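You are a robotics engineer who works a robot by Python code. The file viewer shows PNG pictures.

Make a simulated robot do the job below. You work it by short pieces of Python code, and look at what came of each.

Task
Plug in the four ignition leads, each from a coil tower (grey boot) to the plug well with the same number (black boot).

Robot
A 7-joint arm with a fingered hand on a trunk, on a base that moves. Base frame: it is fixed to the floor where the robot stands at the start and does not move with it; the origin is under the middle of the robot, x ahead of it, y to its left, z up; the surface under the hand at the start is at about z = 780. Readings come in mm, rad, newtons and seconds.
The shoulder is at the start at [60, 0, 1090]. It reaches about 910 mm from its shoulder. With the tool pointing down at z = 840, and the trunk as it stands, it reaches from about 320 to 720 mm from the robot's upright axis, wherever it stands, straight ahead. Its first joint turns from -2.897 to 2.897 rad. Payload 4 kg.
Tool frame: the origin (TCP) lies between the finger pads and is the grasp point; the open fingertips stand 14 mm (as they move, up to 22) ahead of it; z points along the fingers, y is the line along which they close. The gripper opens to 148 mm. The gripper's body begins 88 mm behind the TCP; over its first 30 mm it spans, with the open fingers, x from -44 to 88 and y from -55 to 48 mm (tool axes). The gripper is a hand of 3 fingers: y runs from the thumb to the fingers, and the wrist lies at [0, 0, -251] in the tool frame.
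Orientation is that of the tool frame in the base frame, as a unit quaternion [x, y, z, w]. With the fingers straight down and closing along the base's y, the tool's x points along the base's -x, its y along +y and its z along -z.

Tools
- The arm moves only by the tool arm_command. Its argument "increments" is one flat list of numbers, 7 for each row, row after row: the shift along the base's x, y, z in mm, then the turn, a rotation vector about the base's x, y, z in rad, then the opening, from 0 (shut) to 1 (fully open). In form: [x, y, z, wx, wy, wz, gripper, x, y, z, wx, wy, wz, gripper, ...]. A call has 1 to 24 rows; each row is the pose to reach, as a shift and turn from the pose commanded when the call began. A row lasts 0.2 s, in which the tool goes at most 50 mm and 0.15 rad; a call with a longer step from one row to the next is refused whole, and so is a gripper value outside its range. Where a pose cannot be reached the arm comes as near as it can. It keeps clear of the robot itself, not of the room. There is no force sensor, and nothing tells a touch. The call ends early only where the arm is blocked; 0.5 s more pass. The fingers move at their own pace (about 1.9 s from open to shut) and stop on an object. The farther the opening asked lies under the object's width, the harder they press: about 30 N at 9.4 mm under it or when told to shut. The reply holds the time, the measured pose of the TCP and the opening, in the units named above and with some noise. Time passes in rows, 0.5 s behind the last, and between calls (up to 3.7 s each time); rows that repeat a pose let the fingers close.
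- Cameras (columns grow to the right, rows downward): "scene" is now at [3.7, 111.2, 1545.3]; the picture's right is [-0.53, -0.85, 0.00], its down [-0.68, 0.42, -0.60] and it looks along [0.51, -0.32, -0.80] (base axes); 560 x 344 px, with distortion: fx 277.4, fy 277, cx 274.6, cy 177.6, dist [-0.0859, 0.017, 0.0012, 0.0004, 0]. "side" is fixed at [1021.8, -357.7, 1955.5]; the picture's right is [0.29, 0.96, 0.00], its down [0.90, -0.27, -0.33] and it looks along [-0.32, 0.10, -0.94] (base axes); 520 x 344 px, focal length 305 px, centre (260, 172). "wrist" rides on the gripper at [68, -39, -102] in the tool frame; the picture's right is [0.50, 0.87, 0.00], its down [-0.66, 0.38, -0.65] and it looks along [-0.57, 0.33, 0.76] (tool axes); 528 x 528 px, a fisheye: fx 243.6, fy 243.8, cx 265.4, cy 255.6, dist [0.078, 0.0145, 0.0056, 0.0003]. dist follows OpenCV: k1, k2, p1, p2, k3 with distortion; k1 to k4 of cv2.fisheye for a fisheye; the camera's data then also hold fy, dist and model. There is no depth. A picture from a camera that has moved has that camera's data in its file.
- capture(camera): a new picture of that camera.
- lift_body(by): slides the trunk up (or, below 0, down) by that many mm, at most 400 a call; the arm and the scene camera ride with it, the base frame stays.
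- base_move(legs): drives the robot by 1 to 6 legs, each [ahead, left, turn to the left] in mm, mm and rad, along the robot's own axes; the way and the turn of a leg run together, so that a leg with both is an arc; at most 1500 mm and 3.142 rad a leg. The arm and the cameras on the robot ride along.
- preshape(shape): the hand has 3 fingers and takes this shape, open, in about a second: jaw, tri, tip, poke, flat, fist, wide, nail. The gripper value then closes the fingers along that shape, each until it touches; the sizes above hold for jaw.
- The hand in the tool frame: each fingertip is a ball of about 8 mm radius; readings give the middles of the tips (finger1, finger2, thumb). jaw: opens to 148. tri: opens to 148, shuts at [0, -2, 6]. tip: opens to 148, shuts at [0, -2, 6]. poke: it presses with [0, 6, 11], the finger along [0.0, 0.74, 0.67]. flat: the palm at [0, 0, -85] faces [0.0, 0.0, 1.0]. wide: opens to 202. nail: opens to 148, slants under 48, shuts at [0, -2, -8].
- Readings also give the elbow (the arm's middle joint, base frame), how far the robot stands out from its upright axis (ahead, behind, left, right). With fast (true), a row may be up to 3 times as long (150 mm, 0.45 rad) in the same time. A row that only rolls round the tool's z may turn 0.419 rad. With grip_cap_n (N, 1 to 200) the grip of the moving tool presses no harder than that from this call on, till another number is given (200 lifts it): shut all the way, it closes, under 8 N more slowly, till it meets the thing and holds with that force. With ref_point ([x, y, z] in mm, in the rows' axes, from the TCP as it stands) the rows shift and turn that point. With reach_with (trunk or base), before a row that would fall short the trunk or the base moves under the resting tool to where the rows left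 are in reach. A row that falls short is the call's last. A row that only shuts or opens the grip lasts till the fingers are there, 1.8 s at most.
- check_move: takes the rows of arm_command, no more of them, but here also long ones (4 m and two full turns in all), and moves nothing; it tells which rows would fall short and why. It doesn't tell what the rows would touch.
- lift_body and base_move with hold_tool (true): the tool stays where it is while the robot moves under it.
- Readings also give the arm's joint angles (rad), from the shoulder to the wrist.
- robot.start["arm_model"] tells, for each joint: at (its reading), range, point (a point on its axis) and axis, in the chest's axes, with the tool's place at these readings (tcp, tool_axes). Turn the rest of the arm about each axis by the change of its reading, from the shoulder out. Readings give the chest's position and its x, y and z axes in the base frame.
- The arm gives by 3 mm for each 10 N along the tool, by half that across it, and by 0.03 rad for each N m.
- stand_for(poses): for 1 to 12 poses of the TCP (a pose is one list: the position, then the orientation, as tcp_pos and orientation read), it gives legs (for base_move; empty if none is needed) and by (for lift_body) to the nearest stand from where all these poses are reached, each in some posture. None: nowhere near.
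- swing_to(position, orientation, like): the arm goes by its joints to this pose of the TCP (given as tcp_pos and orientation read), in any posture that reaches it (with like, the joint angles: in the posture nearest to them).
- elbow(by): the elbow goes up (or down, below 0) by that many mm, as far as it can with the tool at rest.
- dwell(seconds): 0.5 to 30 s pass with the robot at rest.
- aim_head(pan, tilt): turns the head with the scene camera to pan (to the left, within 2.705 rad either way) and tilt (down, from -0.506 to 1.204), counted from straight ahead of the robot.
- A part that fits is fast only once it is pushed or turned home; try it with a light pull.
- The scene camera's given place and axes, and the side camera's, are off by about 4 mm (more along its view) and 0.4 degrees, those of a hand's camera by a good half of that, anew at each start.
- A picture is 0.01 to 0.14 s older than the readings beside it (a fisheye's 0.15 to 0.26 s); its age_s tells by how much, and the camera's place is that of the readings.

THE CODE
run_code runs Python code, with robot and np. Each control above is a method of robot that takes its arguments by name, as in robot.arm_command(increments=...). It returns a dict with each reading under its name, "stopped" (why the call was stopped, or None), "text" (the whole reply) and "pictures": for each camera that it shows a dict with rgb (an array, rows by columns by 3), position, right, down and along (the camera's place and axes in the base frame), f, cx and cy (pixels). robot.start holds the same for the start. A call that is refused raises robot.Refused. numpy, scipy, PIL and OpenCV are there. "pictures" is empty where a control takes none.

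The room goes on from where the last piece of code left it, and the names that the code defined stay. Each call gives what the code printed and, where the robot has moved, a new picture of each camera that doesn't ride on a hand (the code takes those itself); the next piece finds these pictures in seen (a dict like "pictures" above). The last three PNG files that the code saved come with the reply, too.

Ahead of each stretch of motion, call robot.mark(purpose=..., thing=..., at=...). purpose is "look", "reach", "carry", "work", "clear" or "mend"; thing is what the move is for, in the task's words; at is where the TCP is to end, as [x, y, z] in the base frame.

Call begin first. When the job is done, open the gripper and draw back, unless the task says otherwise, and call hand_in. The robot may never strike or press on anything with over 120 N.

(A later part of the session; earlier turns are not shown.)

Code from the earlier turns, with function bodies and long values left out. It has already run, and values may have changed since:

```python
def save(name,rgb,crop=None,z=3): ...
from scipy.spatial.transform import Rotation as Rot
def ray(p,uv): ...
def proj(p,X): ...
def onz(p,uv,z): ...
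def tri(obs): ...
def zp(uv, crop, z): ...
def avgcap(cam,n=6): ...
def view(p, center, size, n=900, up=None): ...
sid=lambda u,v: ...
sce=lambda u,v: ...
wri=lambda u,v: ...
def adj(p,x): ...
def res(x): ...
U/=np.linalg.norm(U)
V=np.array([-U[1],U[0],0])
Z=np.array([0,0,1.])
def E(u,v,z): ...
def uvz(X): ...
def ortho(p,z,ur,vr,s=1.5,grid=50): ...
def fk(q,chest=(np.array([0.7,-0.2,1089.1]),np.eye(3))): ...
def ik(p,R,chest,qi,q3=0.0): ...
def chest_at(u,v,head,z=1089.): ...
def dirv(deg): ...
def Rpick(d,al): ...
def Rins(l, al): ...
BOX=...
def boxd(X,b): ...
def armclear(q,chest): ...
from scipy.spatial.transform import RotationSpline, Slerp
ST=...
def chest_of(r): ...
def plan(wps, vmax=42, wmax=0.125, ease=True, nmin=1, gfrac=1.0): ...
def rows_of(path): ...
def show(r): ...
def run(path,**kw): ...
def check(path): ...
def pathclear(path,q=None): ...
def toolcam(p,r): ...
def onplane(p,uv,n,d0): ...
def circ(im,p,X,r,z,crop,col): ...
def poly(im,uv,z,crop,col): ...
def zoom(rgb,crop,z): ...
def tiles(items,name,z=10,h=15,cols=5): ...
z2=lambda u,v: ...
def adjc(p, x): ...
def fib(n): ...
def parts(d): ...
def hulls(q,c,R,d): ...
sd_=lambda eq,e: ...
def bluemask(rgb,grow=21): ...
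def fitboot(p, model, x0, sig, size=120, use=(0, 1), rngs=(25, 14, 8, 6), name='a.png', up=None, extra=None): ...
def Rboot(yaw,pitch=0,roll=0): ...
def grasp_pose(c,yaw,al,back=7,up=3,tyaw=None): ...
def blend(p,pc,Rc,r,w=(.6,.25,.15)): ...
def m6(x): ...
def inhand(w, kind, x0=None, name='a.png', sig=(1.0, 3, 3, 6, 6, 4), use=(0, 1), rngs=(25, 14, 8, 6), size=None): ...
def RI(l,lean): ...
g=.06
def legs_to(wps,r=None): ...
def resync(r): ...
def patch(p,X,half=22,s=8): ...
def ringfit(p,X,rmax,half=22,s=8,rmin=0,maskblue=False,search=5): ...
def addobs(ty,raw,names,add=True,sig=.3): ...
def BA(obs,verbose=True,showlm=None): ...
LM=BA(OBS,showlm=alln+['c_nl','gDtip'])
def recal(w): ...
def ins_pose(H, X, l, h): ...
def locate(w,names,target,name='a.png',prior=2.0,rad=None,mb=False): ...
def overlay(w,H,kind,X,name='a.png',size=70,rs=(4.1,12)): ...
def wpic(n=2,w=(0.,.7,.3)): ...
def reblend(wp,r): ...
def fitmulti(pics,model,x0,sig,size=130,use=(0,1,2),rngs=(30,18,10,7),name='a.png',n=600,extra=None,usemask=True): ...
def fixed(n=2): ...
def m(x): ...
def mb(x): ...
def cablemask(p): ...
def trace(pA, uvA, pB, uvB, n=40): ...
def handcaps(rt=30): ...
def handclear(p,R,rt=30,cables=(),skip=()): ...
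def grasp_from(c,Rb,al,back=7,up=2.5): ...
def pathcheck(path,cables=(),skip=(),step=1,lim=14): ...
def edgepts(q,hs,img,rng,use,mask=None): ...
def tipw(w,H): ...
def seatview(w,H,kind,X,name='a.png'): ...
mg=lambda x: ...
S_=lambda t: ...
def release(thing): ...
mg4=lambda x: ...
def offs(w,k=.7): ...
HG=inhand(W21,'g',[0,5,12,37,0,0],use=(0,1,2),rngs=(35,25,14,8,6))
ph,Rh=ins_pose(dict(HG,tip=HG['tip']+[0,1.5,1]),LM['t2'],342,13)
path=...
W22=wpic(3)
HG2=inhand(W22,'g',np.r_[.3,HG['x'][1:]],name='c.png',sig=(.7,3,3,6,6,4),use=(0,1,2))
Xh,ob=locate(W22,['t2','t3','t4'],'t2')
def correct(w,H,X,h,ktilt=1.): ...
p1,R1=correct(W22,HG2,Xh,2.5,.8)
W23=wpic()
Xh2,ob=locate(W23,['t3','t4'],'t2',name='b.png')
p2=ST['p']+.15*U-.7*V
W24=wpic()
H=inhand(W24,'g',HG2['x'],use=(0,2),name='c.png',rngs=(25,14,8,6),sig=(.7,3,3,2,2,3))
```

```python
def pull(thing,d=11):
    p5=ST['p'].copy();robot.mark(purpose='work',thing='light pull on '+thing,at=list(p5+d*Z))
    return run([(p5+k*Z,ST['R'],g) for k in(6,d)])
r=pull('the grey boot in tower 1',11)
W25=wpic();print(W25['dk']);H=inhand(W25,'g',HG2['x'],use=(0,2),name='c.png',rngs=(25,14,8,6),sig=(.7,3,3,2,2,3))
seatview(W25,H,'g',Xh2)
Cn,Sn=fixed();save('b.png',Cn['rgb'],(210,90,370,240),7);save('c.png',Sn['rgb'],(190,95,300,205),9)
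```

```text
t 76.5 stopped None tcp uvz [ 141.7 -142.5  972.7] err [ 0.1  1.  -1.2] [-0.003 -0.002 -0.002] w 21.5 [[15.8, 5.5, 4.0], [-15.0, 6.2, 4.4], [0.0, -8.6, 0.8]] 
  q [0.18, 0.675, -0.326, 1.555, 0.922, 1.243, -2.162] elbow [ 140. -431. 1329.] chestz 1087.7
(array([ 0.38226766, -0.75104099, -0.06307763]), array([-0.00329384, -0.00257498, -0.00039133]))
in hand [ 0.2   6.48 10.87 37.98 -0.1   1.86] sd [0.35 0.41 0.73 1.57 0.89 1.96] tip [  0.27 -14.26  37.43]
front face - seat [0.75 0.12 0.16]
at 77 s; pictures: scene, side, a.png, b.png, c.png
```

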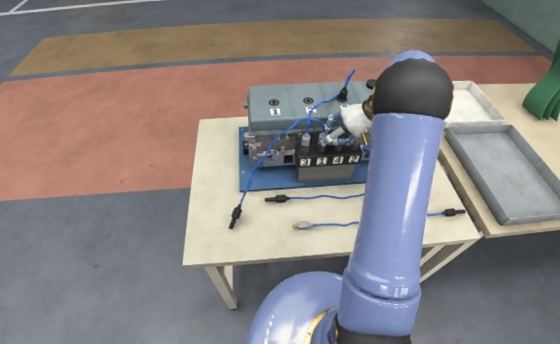

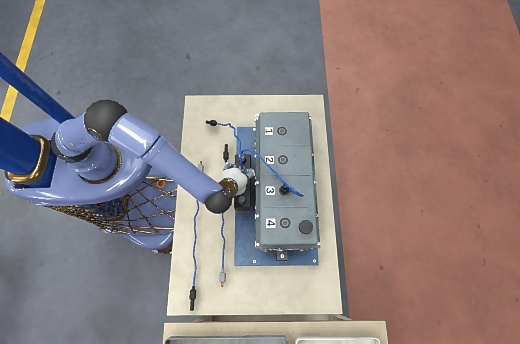

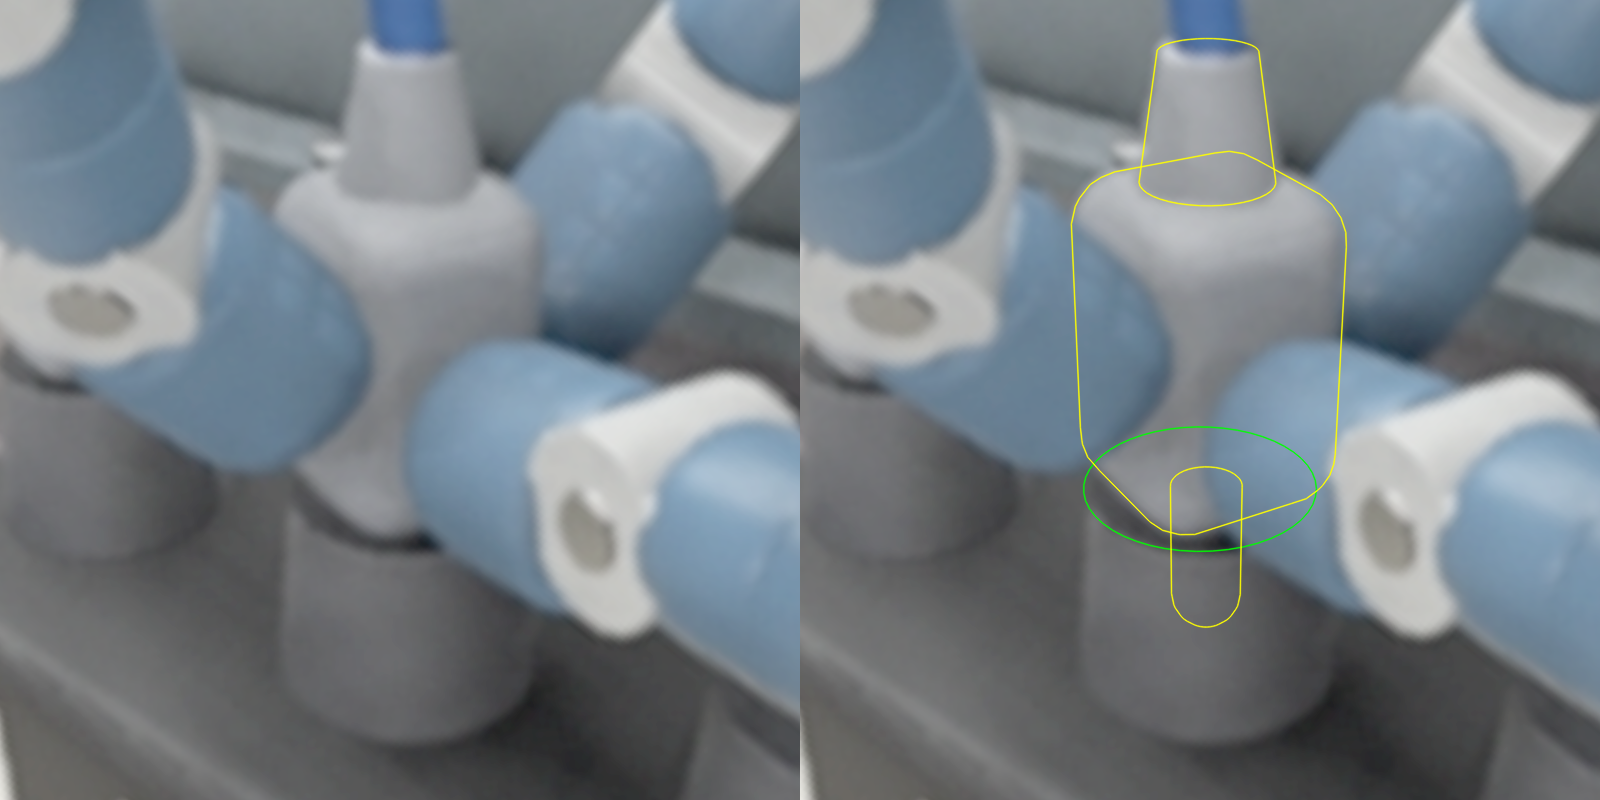

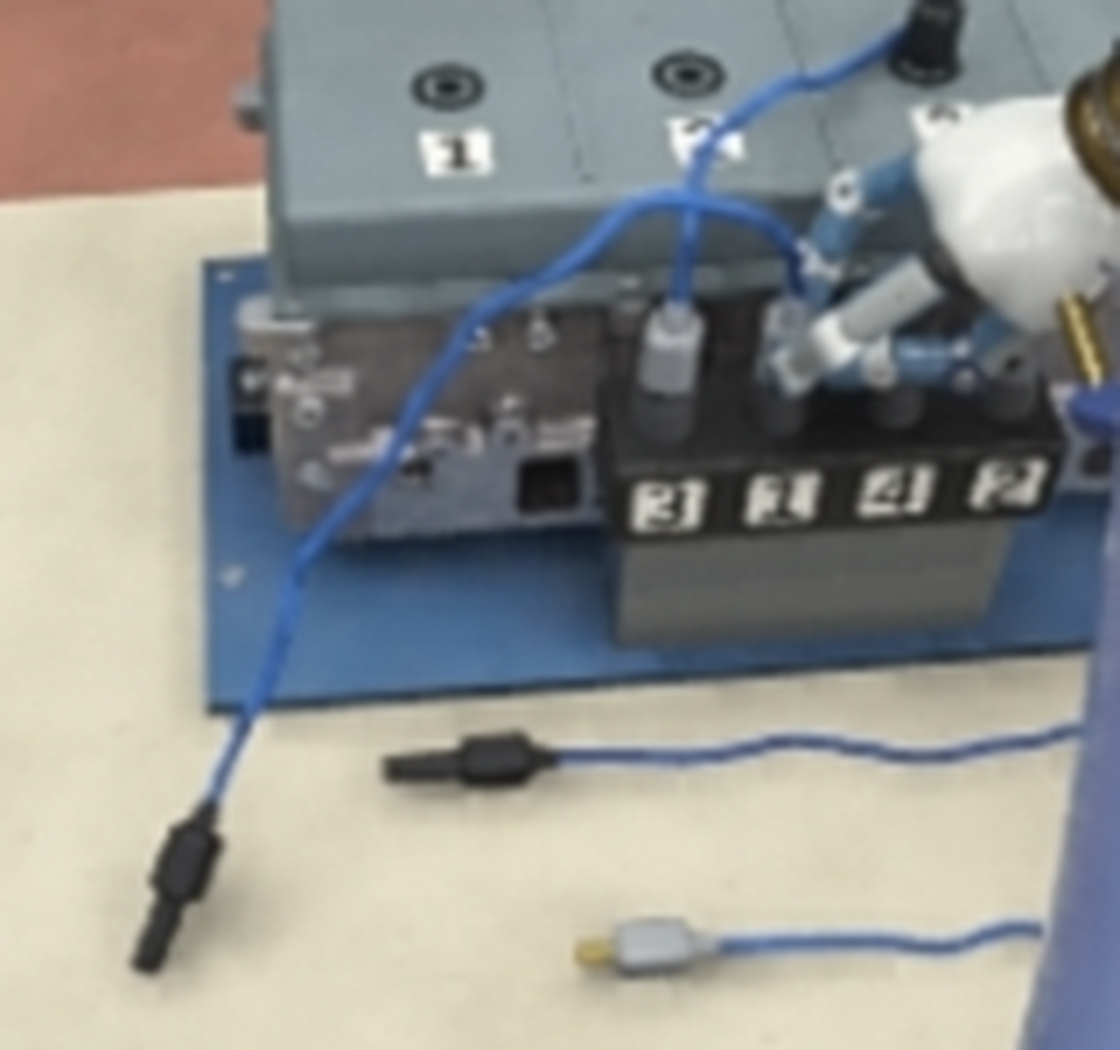

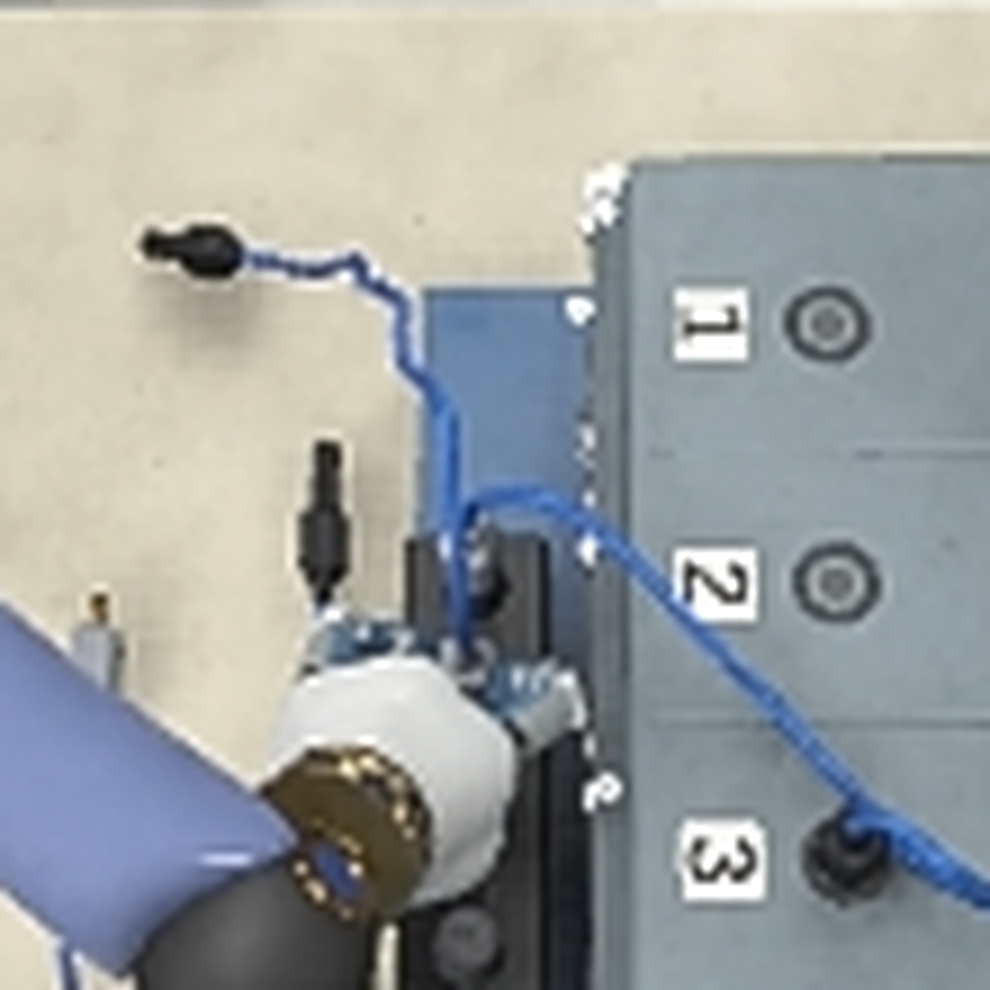

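```python
def initboot(obs_c,obs_t):
    c,e=tri(obs_c);t,e2=tri(obs_t);d=uvz(t)-uvz(c);print(uvz(c).round(0),uvz(t).round(0),e,e2)
    return np.r_[uvz(c),np.degrees(np.arctan2(d[1],d[0]))%360,np.degrees(np.arctan2(-d[2],np.hypot(d[0],d[1]))),0]
zc=lambda x:zp(x,(210,90),7);zs=lambda x:zp(x,(190,95),9)
x0=initboot([(Cn,zc((187,860))),(Sn,zs((208,252)))],[(Cn,zc((147,965))),(Sn,zs((150,243)))])
res=[]
for roll in(-30,0,30):
    x0[5]=roll;xb,sd=fitmulti([W25,Cn,Sn],mb,x0,[10,10,10,15,20,25],name=f'r{roll}.png',rngs=(45,30,18,10,7));print(xb.round(1),sd.round(1));res.append(xb)
ca=[zc(x) for x in[(212,805),(245,720),(280,640),(300,570),(370,480),(420,400),(475,315),(560,270),(630,210),(690,200),(760,215),(795,260),(795,300)]]
cb=[zs(x) for x in[(245,260),(300,270),(355,265),(400,305),(405,360),(445,400),(450,480),(455,560),(462,630),(465,655)]]
cabC=trace(Cn,ca,Sn,cb);print(np.array([uvz(x) for x in cabC[::3]]).round(0),np.linalg.norm(np.diff(cabC,axis=0),axis=1).sum())
```

```text
[-135. -273.  814.] [-156. -306.  784.] [0.4, 0.4] [0.1, 0.1]
[-135.4 -272.9  812.7  235.    38.8    3.6] [0.5 0.4 0.5 1.  0.5 3.2]
[-135.4 -272.9  812.7  234.9   38.7    3.5] [0.5 0.4 0.5 1.  0.5 3.7]
[-135.4 -272.8  812.7  235.1   38.7    4.7] [0.5 0.4 0.5 1.  0.5 3.6]
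[[-123. -254.  827.]
 [-109. -231.  844.]
 [ -93. -217.  874.]
 [ -81. -198.  899.]
 [ -65. -183.  921.]
 [ -43. -174.  945.]
 [ -26. -170.  978.]
 [ -11. -167. 1010.]
 [  11. -163. 1028.]
 [  36. -160. 1042.]
 [  59. -144. 1051.]
 [  88. -142. 1051.]
 [ 118. -140. 1034.]
 [ 130. -139.  993.]] 437.65537817736345
at 77 s; pictures: r-30.png, r0.png, r30.png
```

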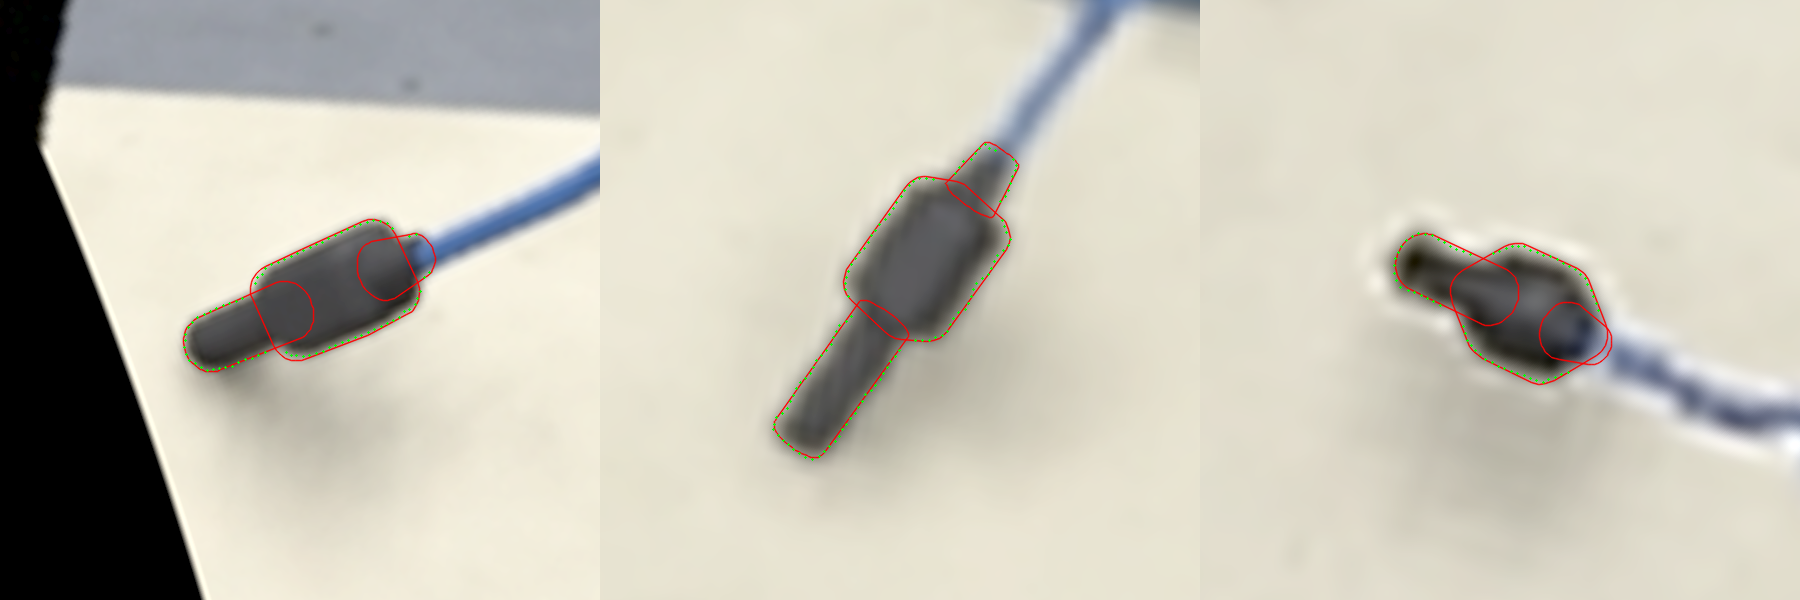

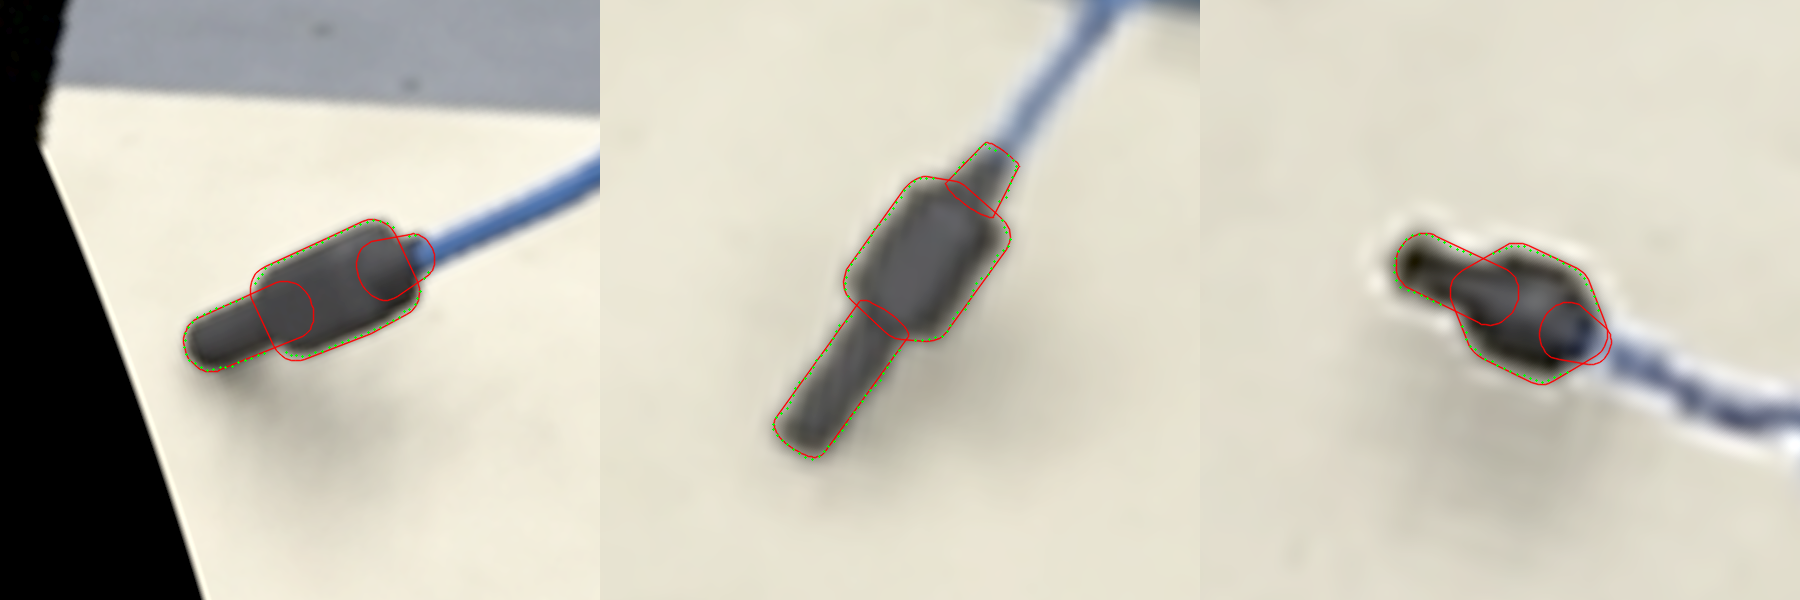

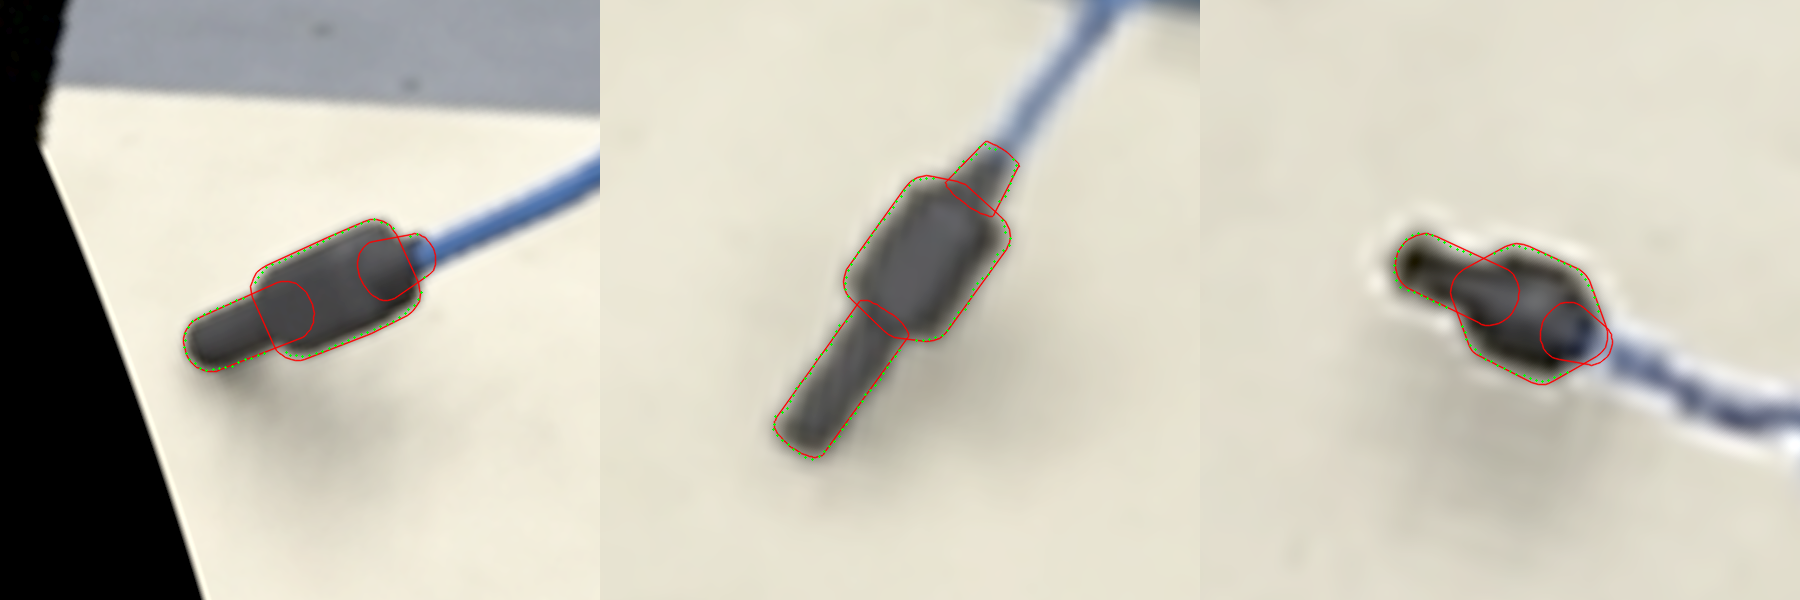

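```python
def dens(c,k=3):
    return np.array([np.interp(np.linspace(0,len(c)-1,k*len(c)),np.arange(len(c)),c[:,i]) for i in range(3)]).T
cabC=dens(cabC);BOX['t2'][1][2]=995
cabD=dens(np.array([E(*x) for x in[(81,-140,995),(83,-135,1035),(95,-110,1055),(130,-60,1050),(175,-15,1030),(215,30,1025),(255,65,1060),(245,45,1105),(220,8,1085),(216,-1,1047)]]),6)
xb=res[1];Rb=Rboot(*xb[3:])
pgb,Rgb=grasp_from(E(*xb[:3]),Rb,39,back=9.5,up=3);print(handclear(pgb,Rgb,cables=[cabC]))
hovb=pgb-48*Rgb[:,2]+10*Rb[:,2]
pc,Rc=ST['p'].copy(),ST['R'].copy()
sl=Slerp([0,1],Rot.from_matrix(np.array([Rc,Rgb])))
wps=[(pc+6*Z,Rc,.22),(pc+12*Z-35*Rc[:,2],Rc,.3),(E(120,-245,1020),S_(.25),.3),(E(-10,-305,975),S_(.65),.3),(E(-115,-295,930),S_(.93),.3),(hovb,Rgb,.3)]
path=plan(wps);pathcheck(path,[cabC,cabD])
```

```text
{0: (17, 'f1')}
0 [ 147. -145.  994.] [ 0.19  0.64 -0.33  1.54  0.9   1.28 -2.13] 0.0 400 220 {'t2': (2, 'f2'), 0: (10, 'f1')}
4 [ 133. -226. 1020.] [ 0.13  0.31 -0.33  1.91  0.74  1.07 -1.72] 0.0 400 293 {}
8 [  72. -281. 1008.] [-0.13  0.1  -0.33  2.16  0.51  0.83 -0.96] 0.0 400 303 {}
12 [ -10. -305.  975.] [-0.45  0.15 -0.33  2.18  0.31  0.76 -0.09] 0.0 400 285 {}
16 [ -97. -298.  943.] [-0.65  0.4  -0.33  1.95  0.33  0.9   0.56] 0.0 400 269 {}
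19 [-138. -271.  884.] [-0.67  0.67 -0.33  1.72  0.44  0.98  0.76] 0.0 400 193 {}
20 rows every row is in reach
fingertips at the last pose, as now bent (base frame): [[366.0, -343.0, 880.0], [384.0, -368.0, 882.0], [365.0, -363.0, 887.0]]
at 77 s; pictures: scene, side
```

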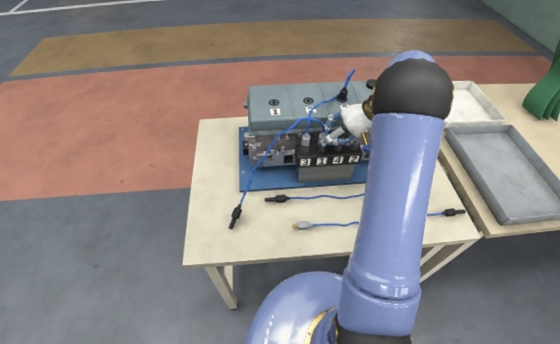

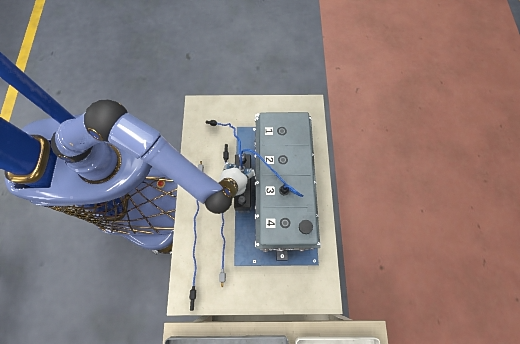

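```python
pc,Rc=release('grey boot in tower 1')
robot.mark(purpose='reach',thing='black boot of lead 1',at=list(pgb))
r=run([(pc+5*Z,Rc,.22)]+plan(wps))
W26=wpic();save('a.png',W26['rgb'],None,2)
xb2,sd=fitmulti([W26],mb,xb,[3,3,3,5,5,15],name='b.png',rngs=(35,25,14,8),n=800);print(xb2.round(1),sd.round(1),offs(W26,1))
```

```text
t 77.5 stopped None tcp uvz [ 142.  -142.6  974.7] err [0.4 1.  0.8] [ 0.002 -0.    -0.   ] w 24.3 [[17.6, 5.7, 4.2], [-18.4, 6.3, 3.3], [-0.2, -9.1, 1.4]] 
  q [0.18, 0.674, -0.326, 1.553, 0.923, 1.244, -2.162] elbow [ 138. -433. 1333.] chestz 1088.2
t 82.2 stopped None tcp uvz [-137.3 -269.3  885.1] err [0.8 1.5 0.8] [-0.003  0.001 -0.003] w 43.8 [[25.4, 15.3, 5.1], [-26.3, 15.7, 6.4], [-0.2, -29.9, 5.8]] 
  q [-0.712, 0.684, -0.393, 1.716, 0.487, 0.997, 0.728] elbow [ -61. -474. 1330.] chestz 1087.9
[-137.1 -269.4  807.9  238.8   34.3   14.3] [0.5 0.4 1.5 0.5 0.8 1.5] [0.77808791 0.50350785 0.58836253]
at 82 s; pictures: scene, side, a.png, b.png
```

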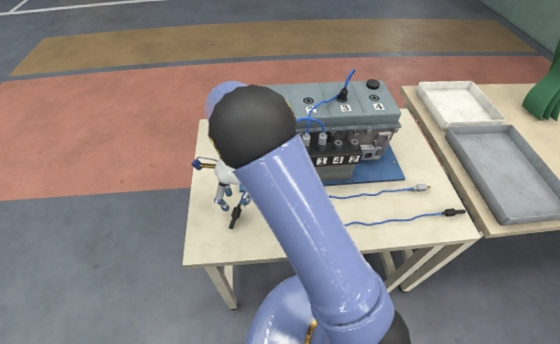

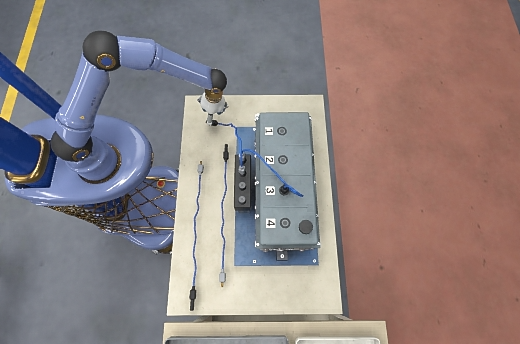

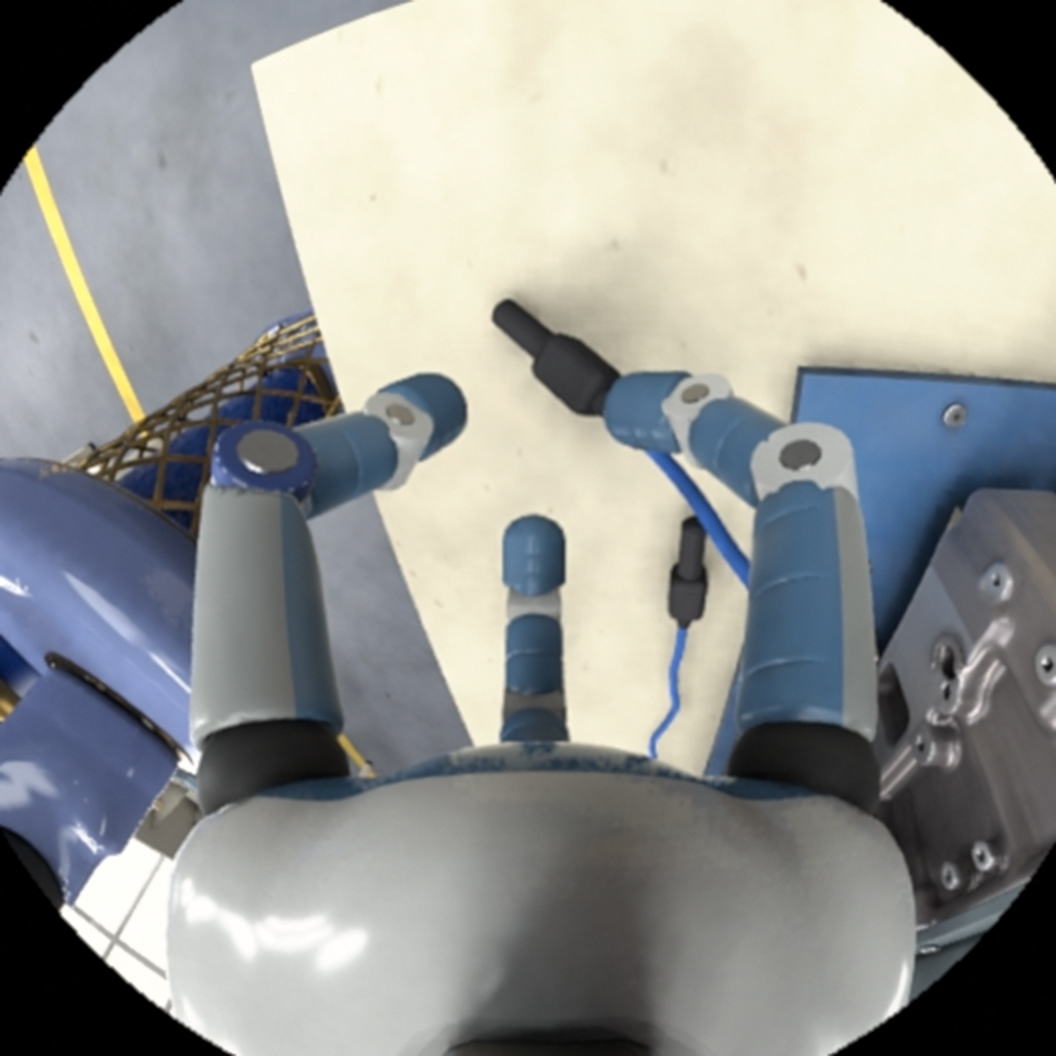

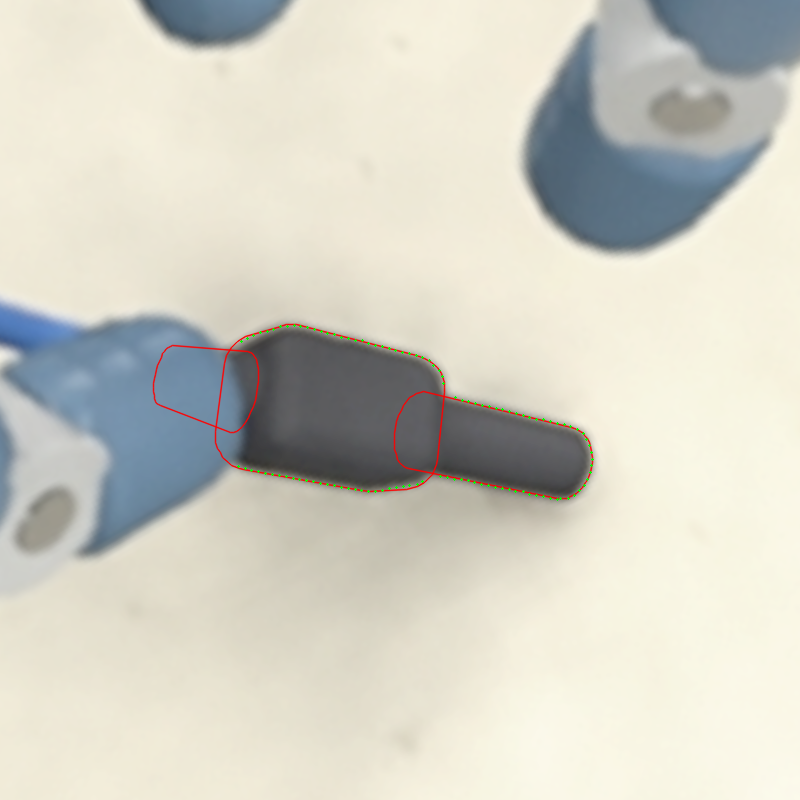

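```python
def ontable(x,zt=777.5,s=.8):
    c,R,d=mb(x);return np.array([((c+parts(d)[1]@R.T)[:,2].min()-zt)/s])
Cn,Sn=fixed()
xb3,sd=fitmulti([W26,Cn],mb,xb2,[5,5,5,8,8,15],name='b.png',rngs=(25,14,8),n=700,extra=ontable);print(xb3.round(1),sd.round(1),ontable(xb3),ontable(xb2),ontable(xb))
xb4,sd=fitmulti([W26],mb,xb2,[5,5,5,8,8,15],name='a.png',rngs=(14,8),n=700,extra=ontable);print(xb4.round(1),sd.round(1),ontable(xb4))
```

```text
[-137.2 -268.8  809.1  238.4   33.6   15.2] [0.3 0.2 0.5 0.4 0.6 1.1] [-1.6756512] [-3.78100884] [-1.35933163]
[-137.7 -268.6  810.4  238.9   34.3   16.2] [0.5 0.3 1.  0.6 0.9 1.4] [-0.60365804]
at 82 s; pictures: b.png, a.png
```

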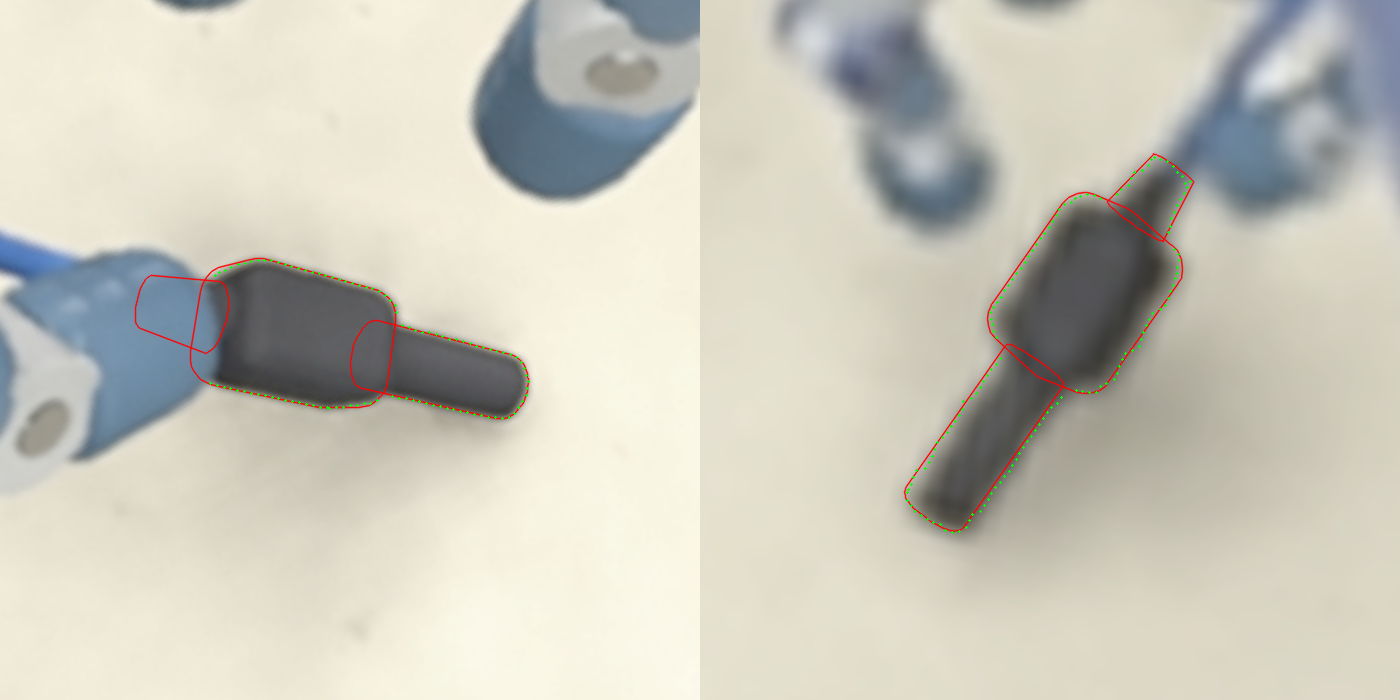

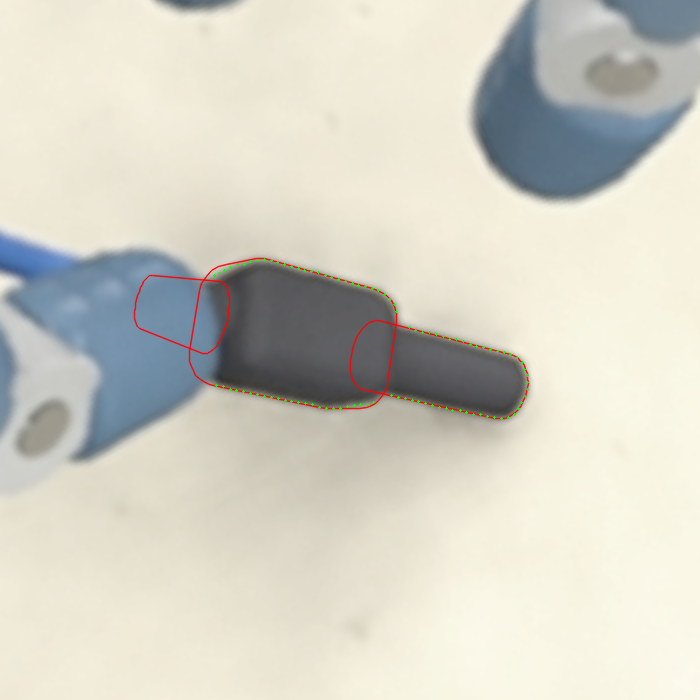

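```python
Rb=Rboot(*xb3[3:]);pgb,Rgb=grasp_from(E(*xb3[:3]),Rb,38.5,back=9.5,up=3);pgb=pgb-offs(W26)-.4*Z
print(handclear(pgb,Rgb,cables=[cabC]))
r=run(plan([(pgb-18*Rgb[:,2]+3*Rb[:,2],Rgb,.3),(pgb,Rgb,.3)],vmax=20,wmax=.09)+[(pgb,Rgb,.06)])
W27=wpic();HB=inhand(W27,'b',[0,3,13,35,0,0],use=(0,1,2),rngs=(35,25,14,8,6))
```

```text
{'table': (22, 'f1'), 0: (13, 'f2')}
t 85.1 stopped None tcp uvz [-142.2 -267.7  827.1] err [-0.1  1.1  1.9] [-0.001 -0.001 -0.002] w 19.8 [[15.6, 7.2, 3.8], [-14.6, 4.8, 4.8], [0.1, -10.8, 3.1]] 
  q [-0.667, 0.927, -0.365, 1.497, 0.499, 1.154, 0.829] elbow [ -86. -429. 1265.] chestz 1087.9
in hand [-0.33  3.28 13.19 32.79 -1.21  1.51] sd [0.5  0.41 0.81 0.64 0.45 2.78] tip [  0.75 -24.34  56.05]
at 85 s; pictures: scene, side, a.png
```

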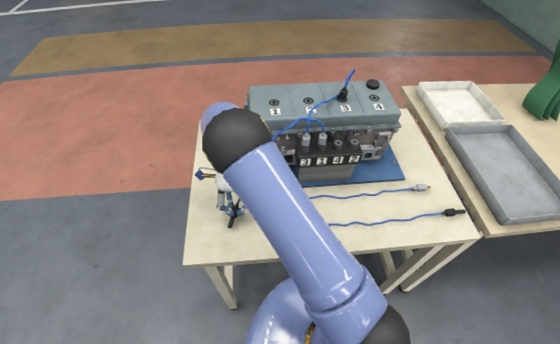

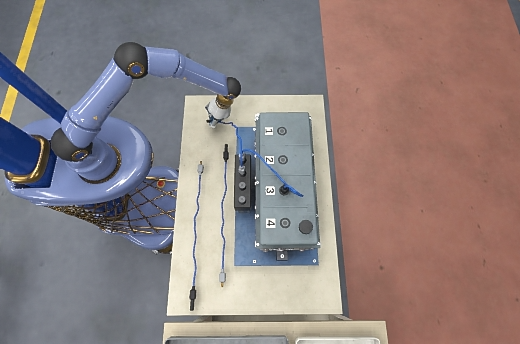

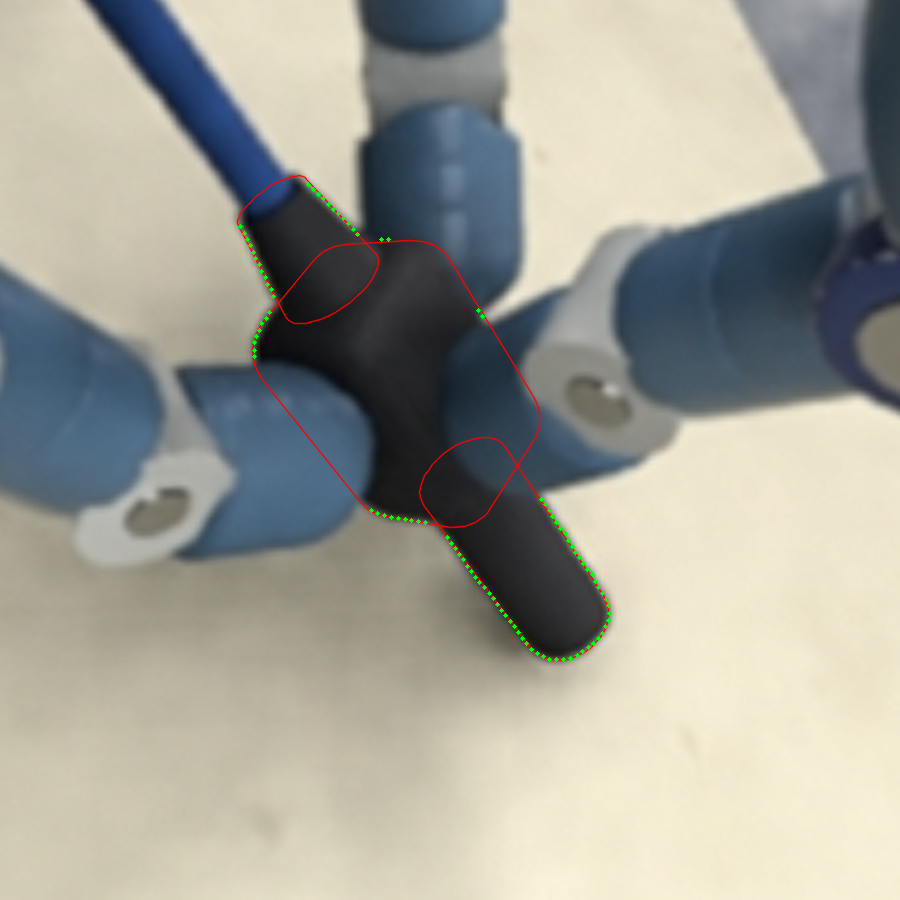

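```python
ph,Rh=ins_pose(dict(HB,tip=HB['tip']+[0,1.5,0]),LM['w1'],220,17)
path=plan([(ST['p']+28*Z+5*U+5*V,ST['R'],g),(E(-112,-240,935),RI(238,4),g),(E(-70,-185,1075),RI(230,26),g),(E(-32,-85,1120),RI(223,33),g),(ph+18*Z-10*V-4*U,Rh,g),(ph,Rh,g)],vmax=42)
print(len(path),[int((p+R@HB['tip'])[2]) for p,R,_ in path]);pathcheck(path,[cabD])
```

```text
15 [800, 825, 841, 856, 876, 909, 945, 981, 1013, 1036, 1052, 1059, 1052, 1032, 1018]
0 [-138. -265.  847.] [-0.66  0.89 -0.37  1.5   0.47  1.19  0.84] 0.0 400 135 {}
4 [-112. -240.  934.] [-0.75  0.51 -0.37  1.8   0.16  0.83  0.88] 0.0 400 255 {}
8 [ -70. -186. 1074.] [-0.81  0.34 -0.37  1.66 -0.35  1.01  1.33] 0.0 400 358 {}
12 [ -21.  -47. 1113.] [-0.56  0.71 -0.36  1.01 -0.31  1.24  1.22] 0.0 400 329 {}
14 [  -8.   -8. 1079.] [-0.48  0.88 -0.36  0.79 -0.26  1.28  1.18] 0.0 393 290 {}
15 rows every row is in reach
fingertips at the last pose, as now bent (base frame): [[572.0, -125.0, 1081.0], [583.0, -154.0, 1079.0], [564.0, -147.0, 1072.0]]
at 85 s; pictures: scene, side
```

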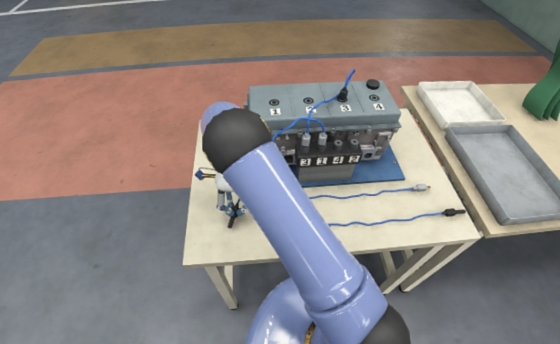

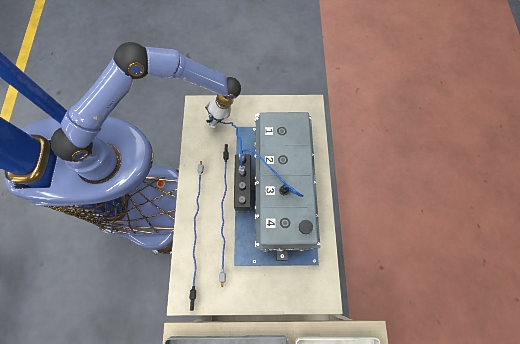

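```python
ph=ph+9*Z
path=plan([(ST['p']+28*Z+5*U+5*V,ST['R'],g),(E(-112,-240,935),RI(238,4),g),(E(-70,-185,1075),RI(230,26),g),(E(-32,-85,1120),RI(223,33),g),(ph+12*Z-10*V-4*U,Rh,g),(ph,Rh,g)],vmax=42)
robot.mark(purpose='carry',thing='black boot to plug well 1',at=list(ph-60*Z))
r=run(path)
W28=wpic(3);HB2=inhand(W28,'b',np.r_[.2,HB['x'][1]+1,HB['x'][2:]],use=(0,1,2),name='c.png',rngs=(30,20,12,8),sig=(.7,3,3,6,6,4));save('b.png',W28['rgb'],None,2)
Xh,ob=locate(W28,['w1'],'w1');overlay(W28,HB2,'b',Xh,rs=(7,17),size=100)
```

```text
t 88.6 stopped None tcp uvz [  -7.3   -5.4 1089.9] err [0.4 2.1 2.1] [-0.002  0.001 -0.003] w 18.7 [[15.6, 7.2, 3.8], [-14.9, 6.2, 4.9], [0.4, -9.6, 1.9]] 
  q [-0.581, 0.955, -0.721, 0.726, 0.066, 1.312, 1.054] elbow [ -57. -408. 1262.] chestz 1088.1
in hand [ 0.31  4.74 12.02 30.59 -1.57  2.11] sd [0.48 0.43 0.82 0.65 0.42 2.78] tip [  1.7 -21.2  55.9]
w1 [0.64 2.61] 0.05; 
shift [0.28 2.56 0.44] [1.24 0.26 1.56] res [-0.1  0. ]
hole-tip [ -0.24  -0.2  -28.31] axis [ 0.025  0.027 -0.999]
at 89 s; pictures: scene, side, c.png, b.png, a.png
```

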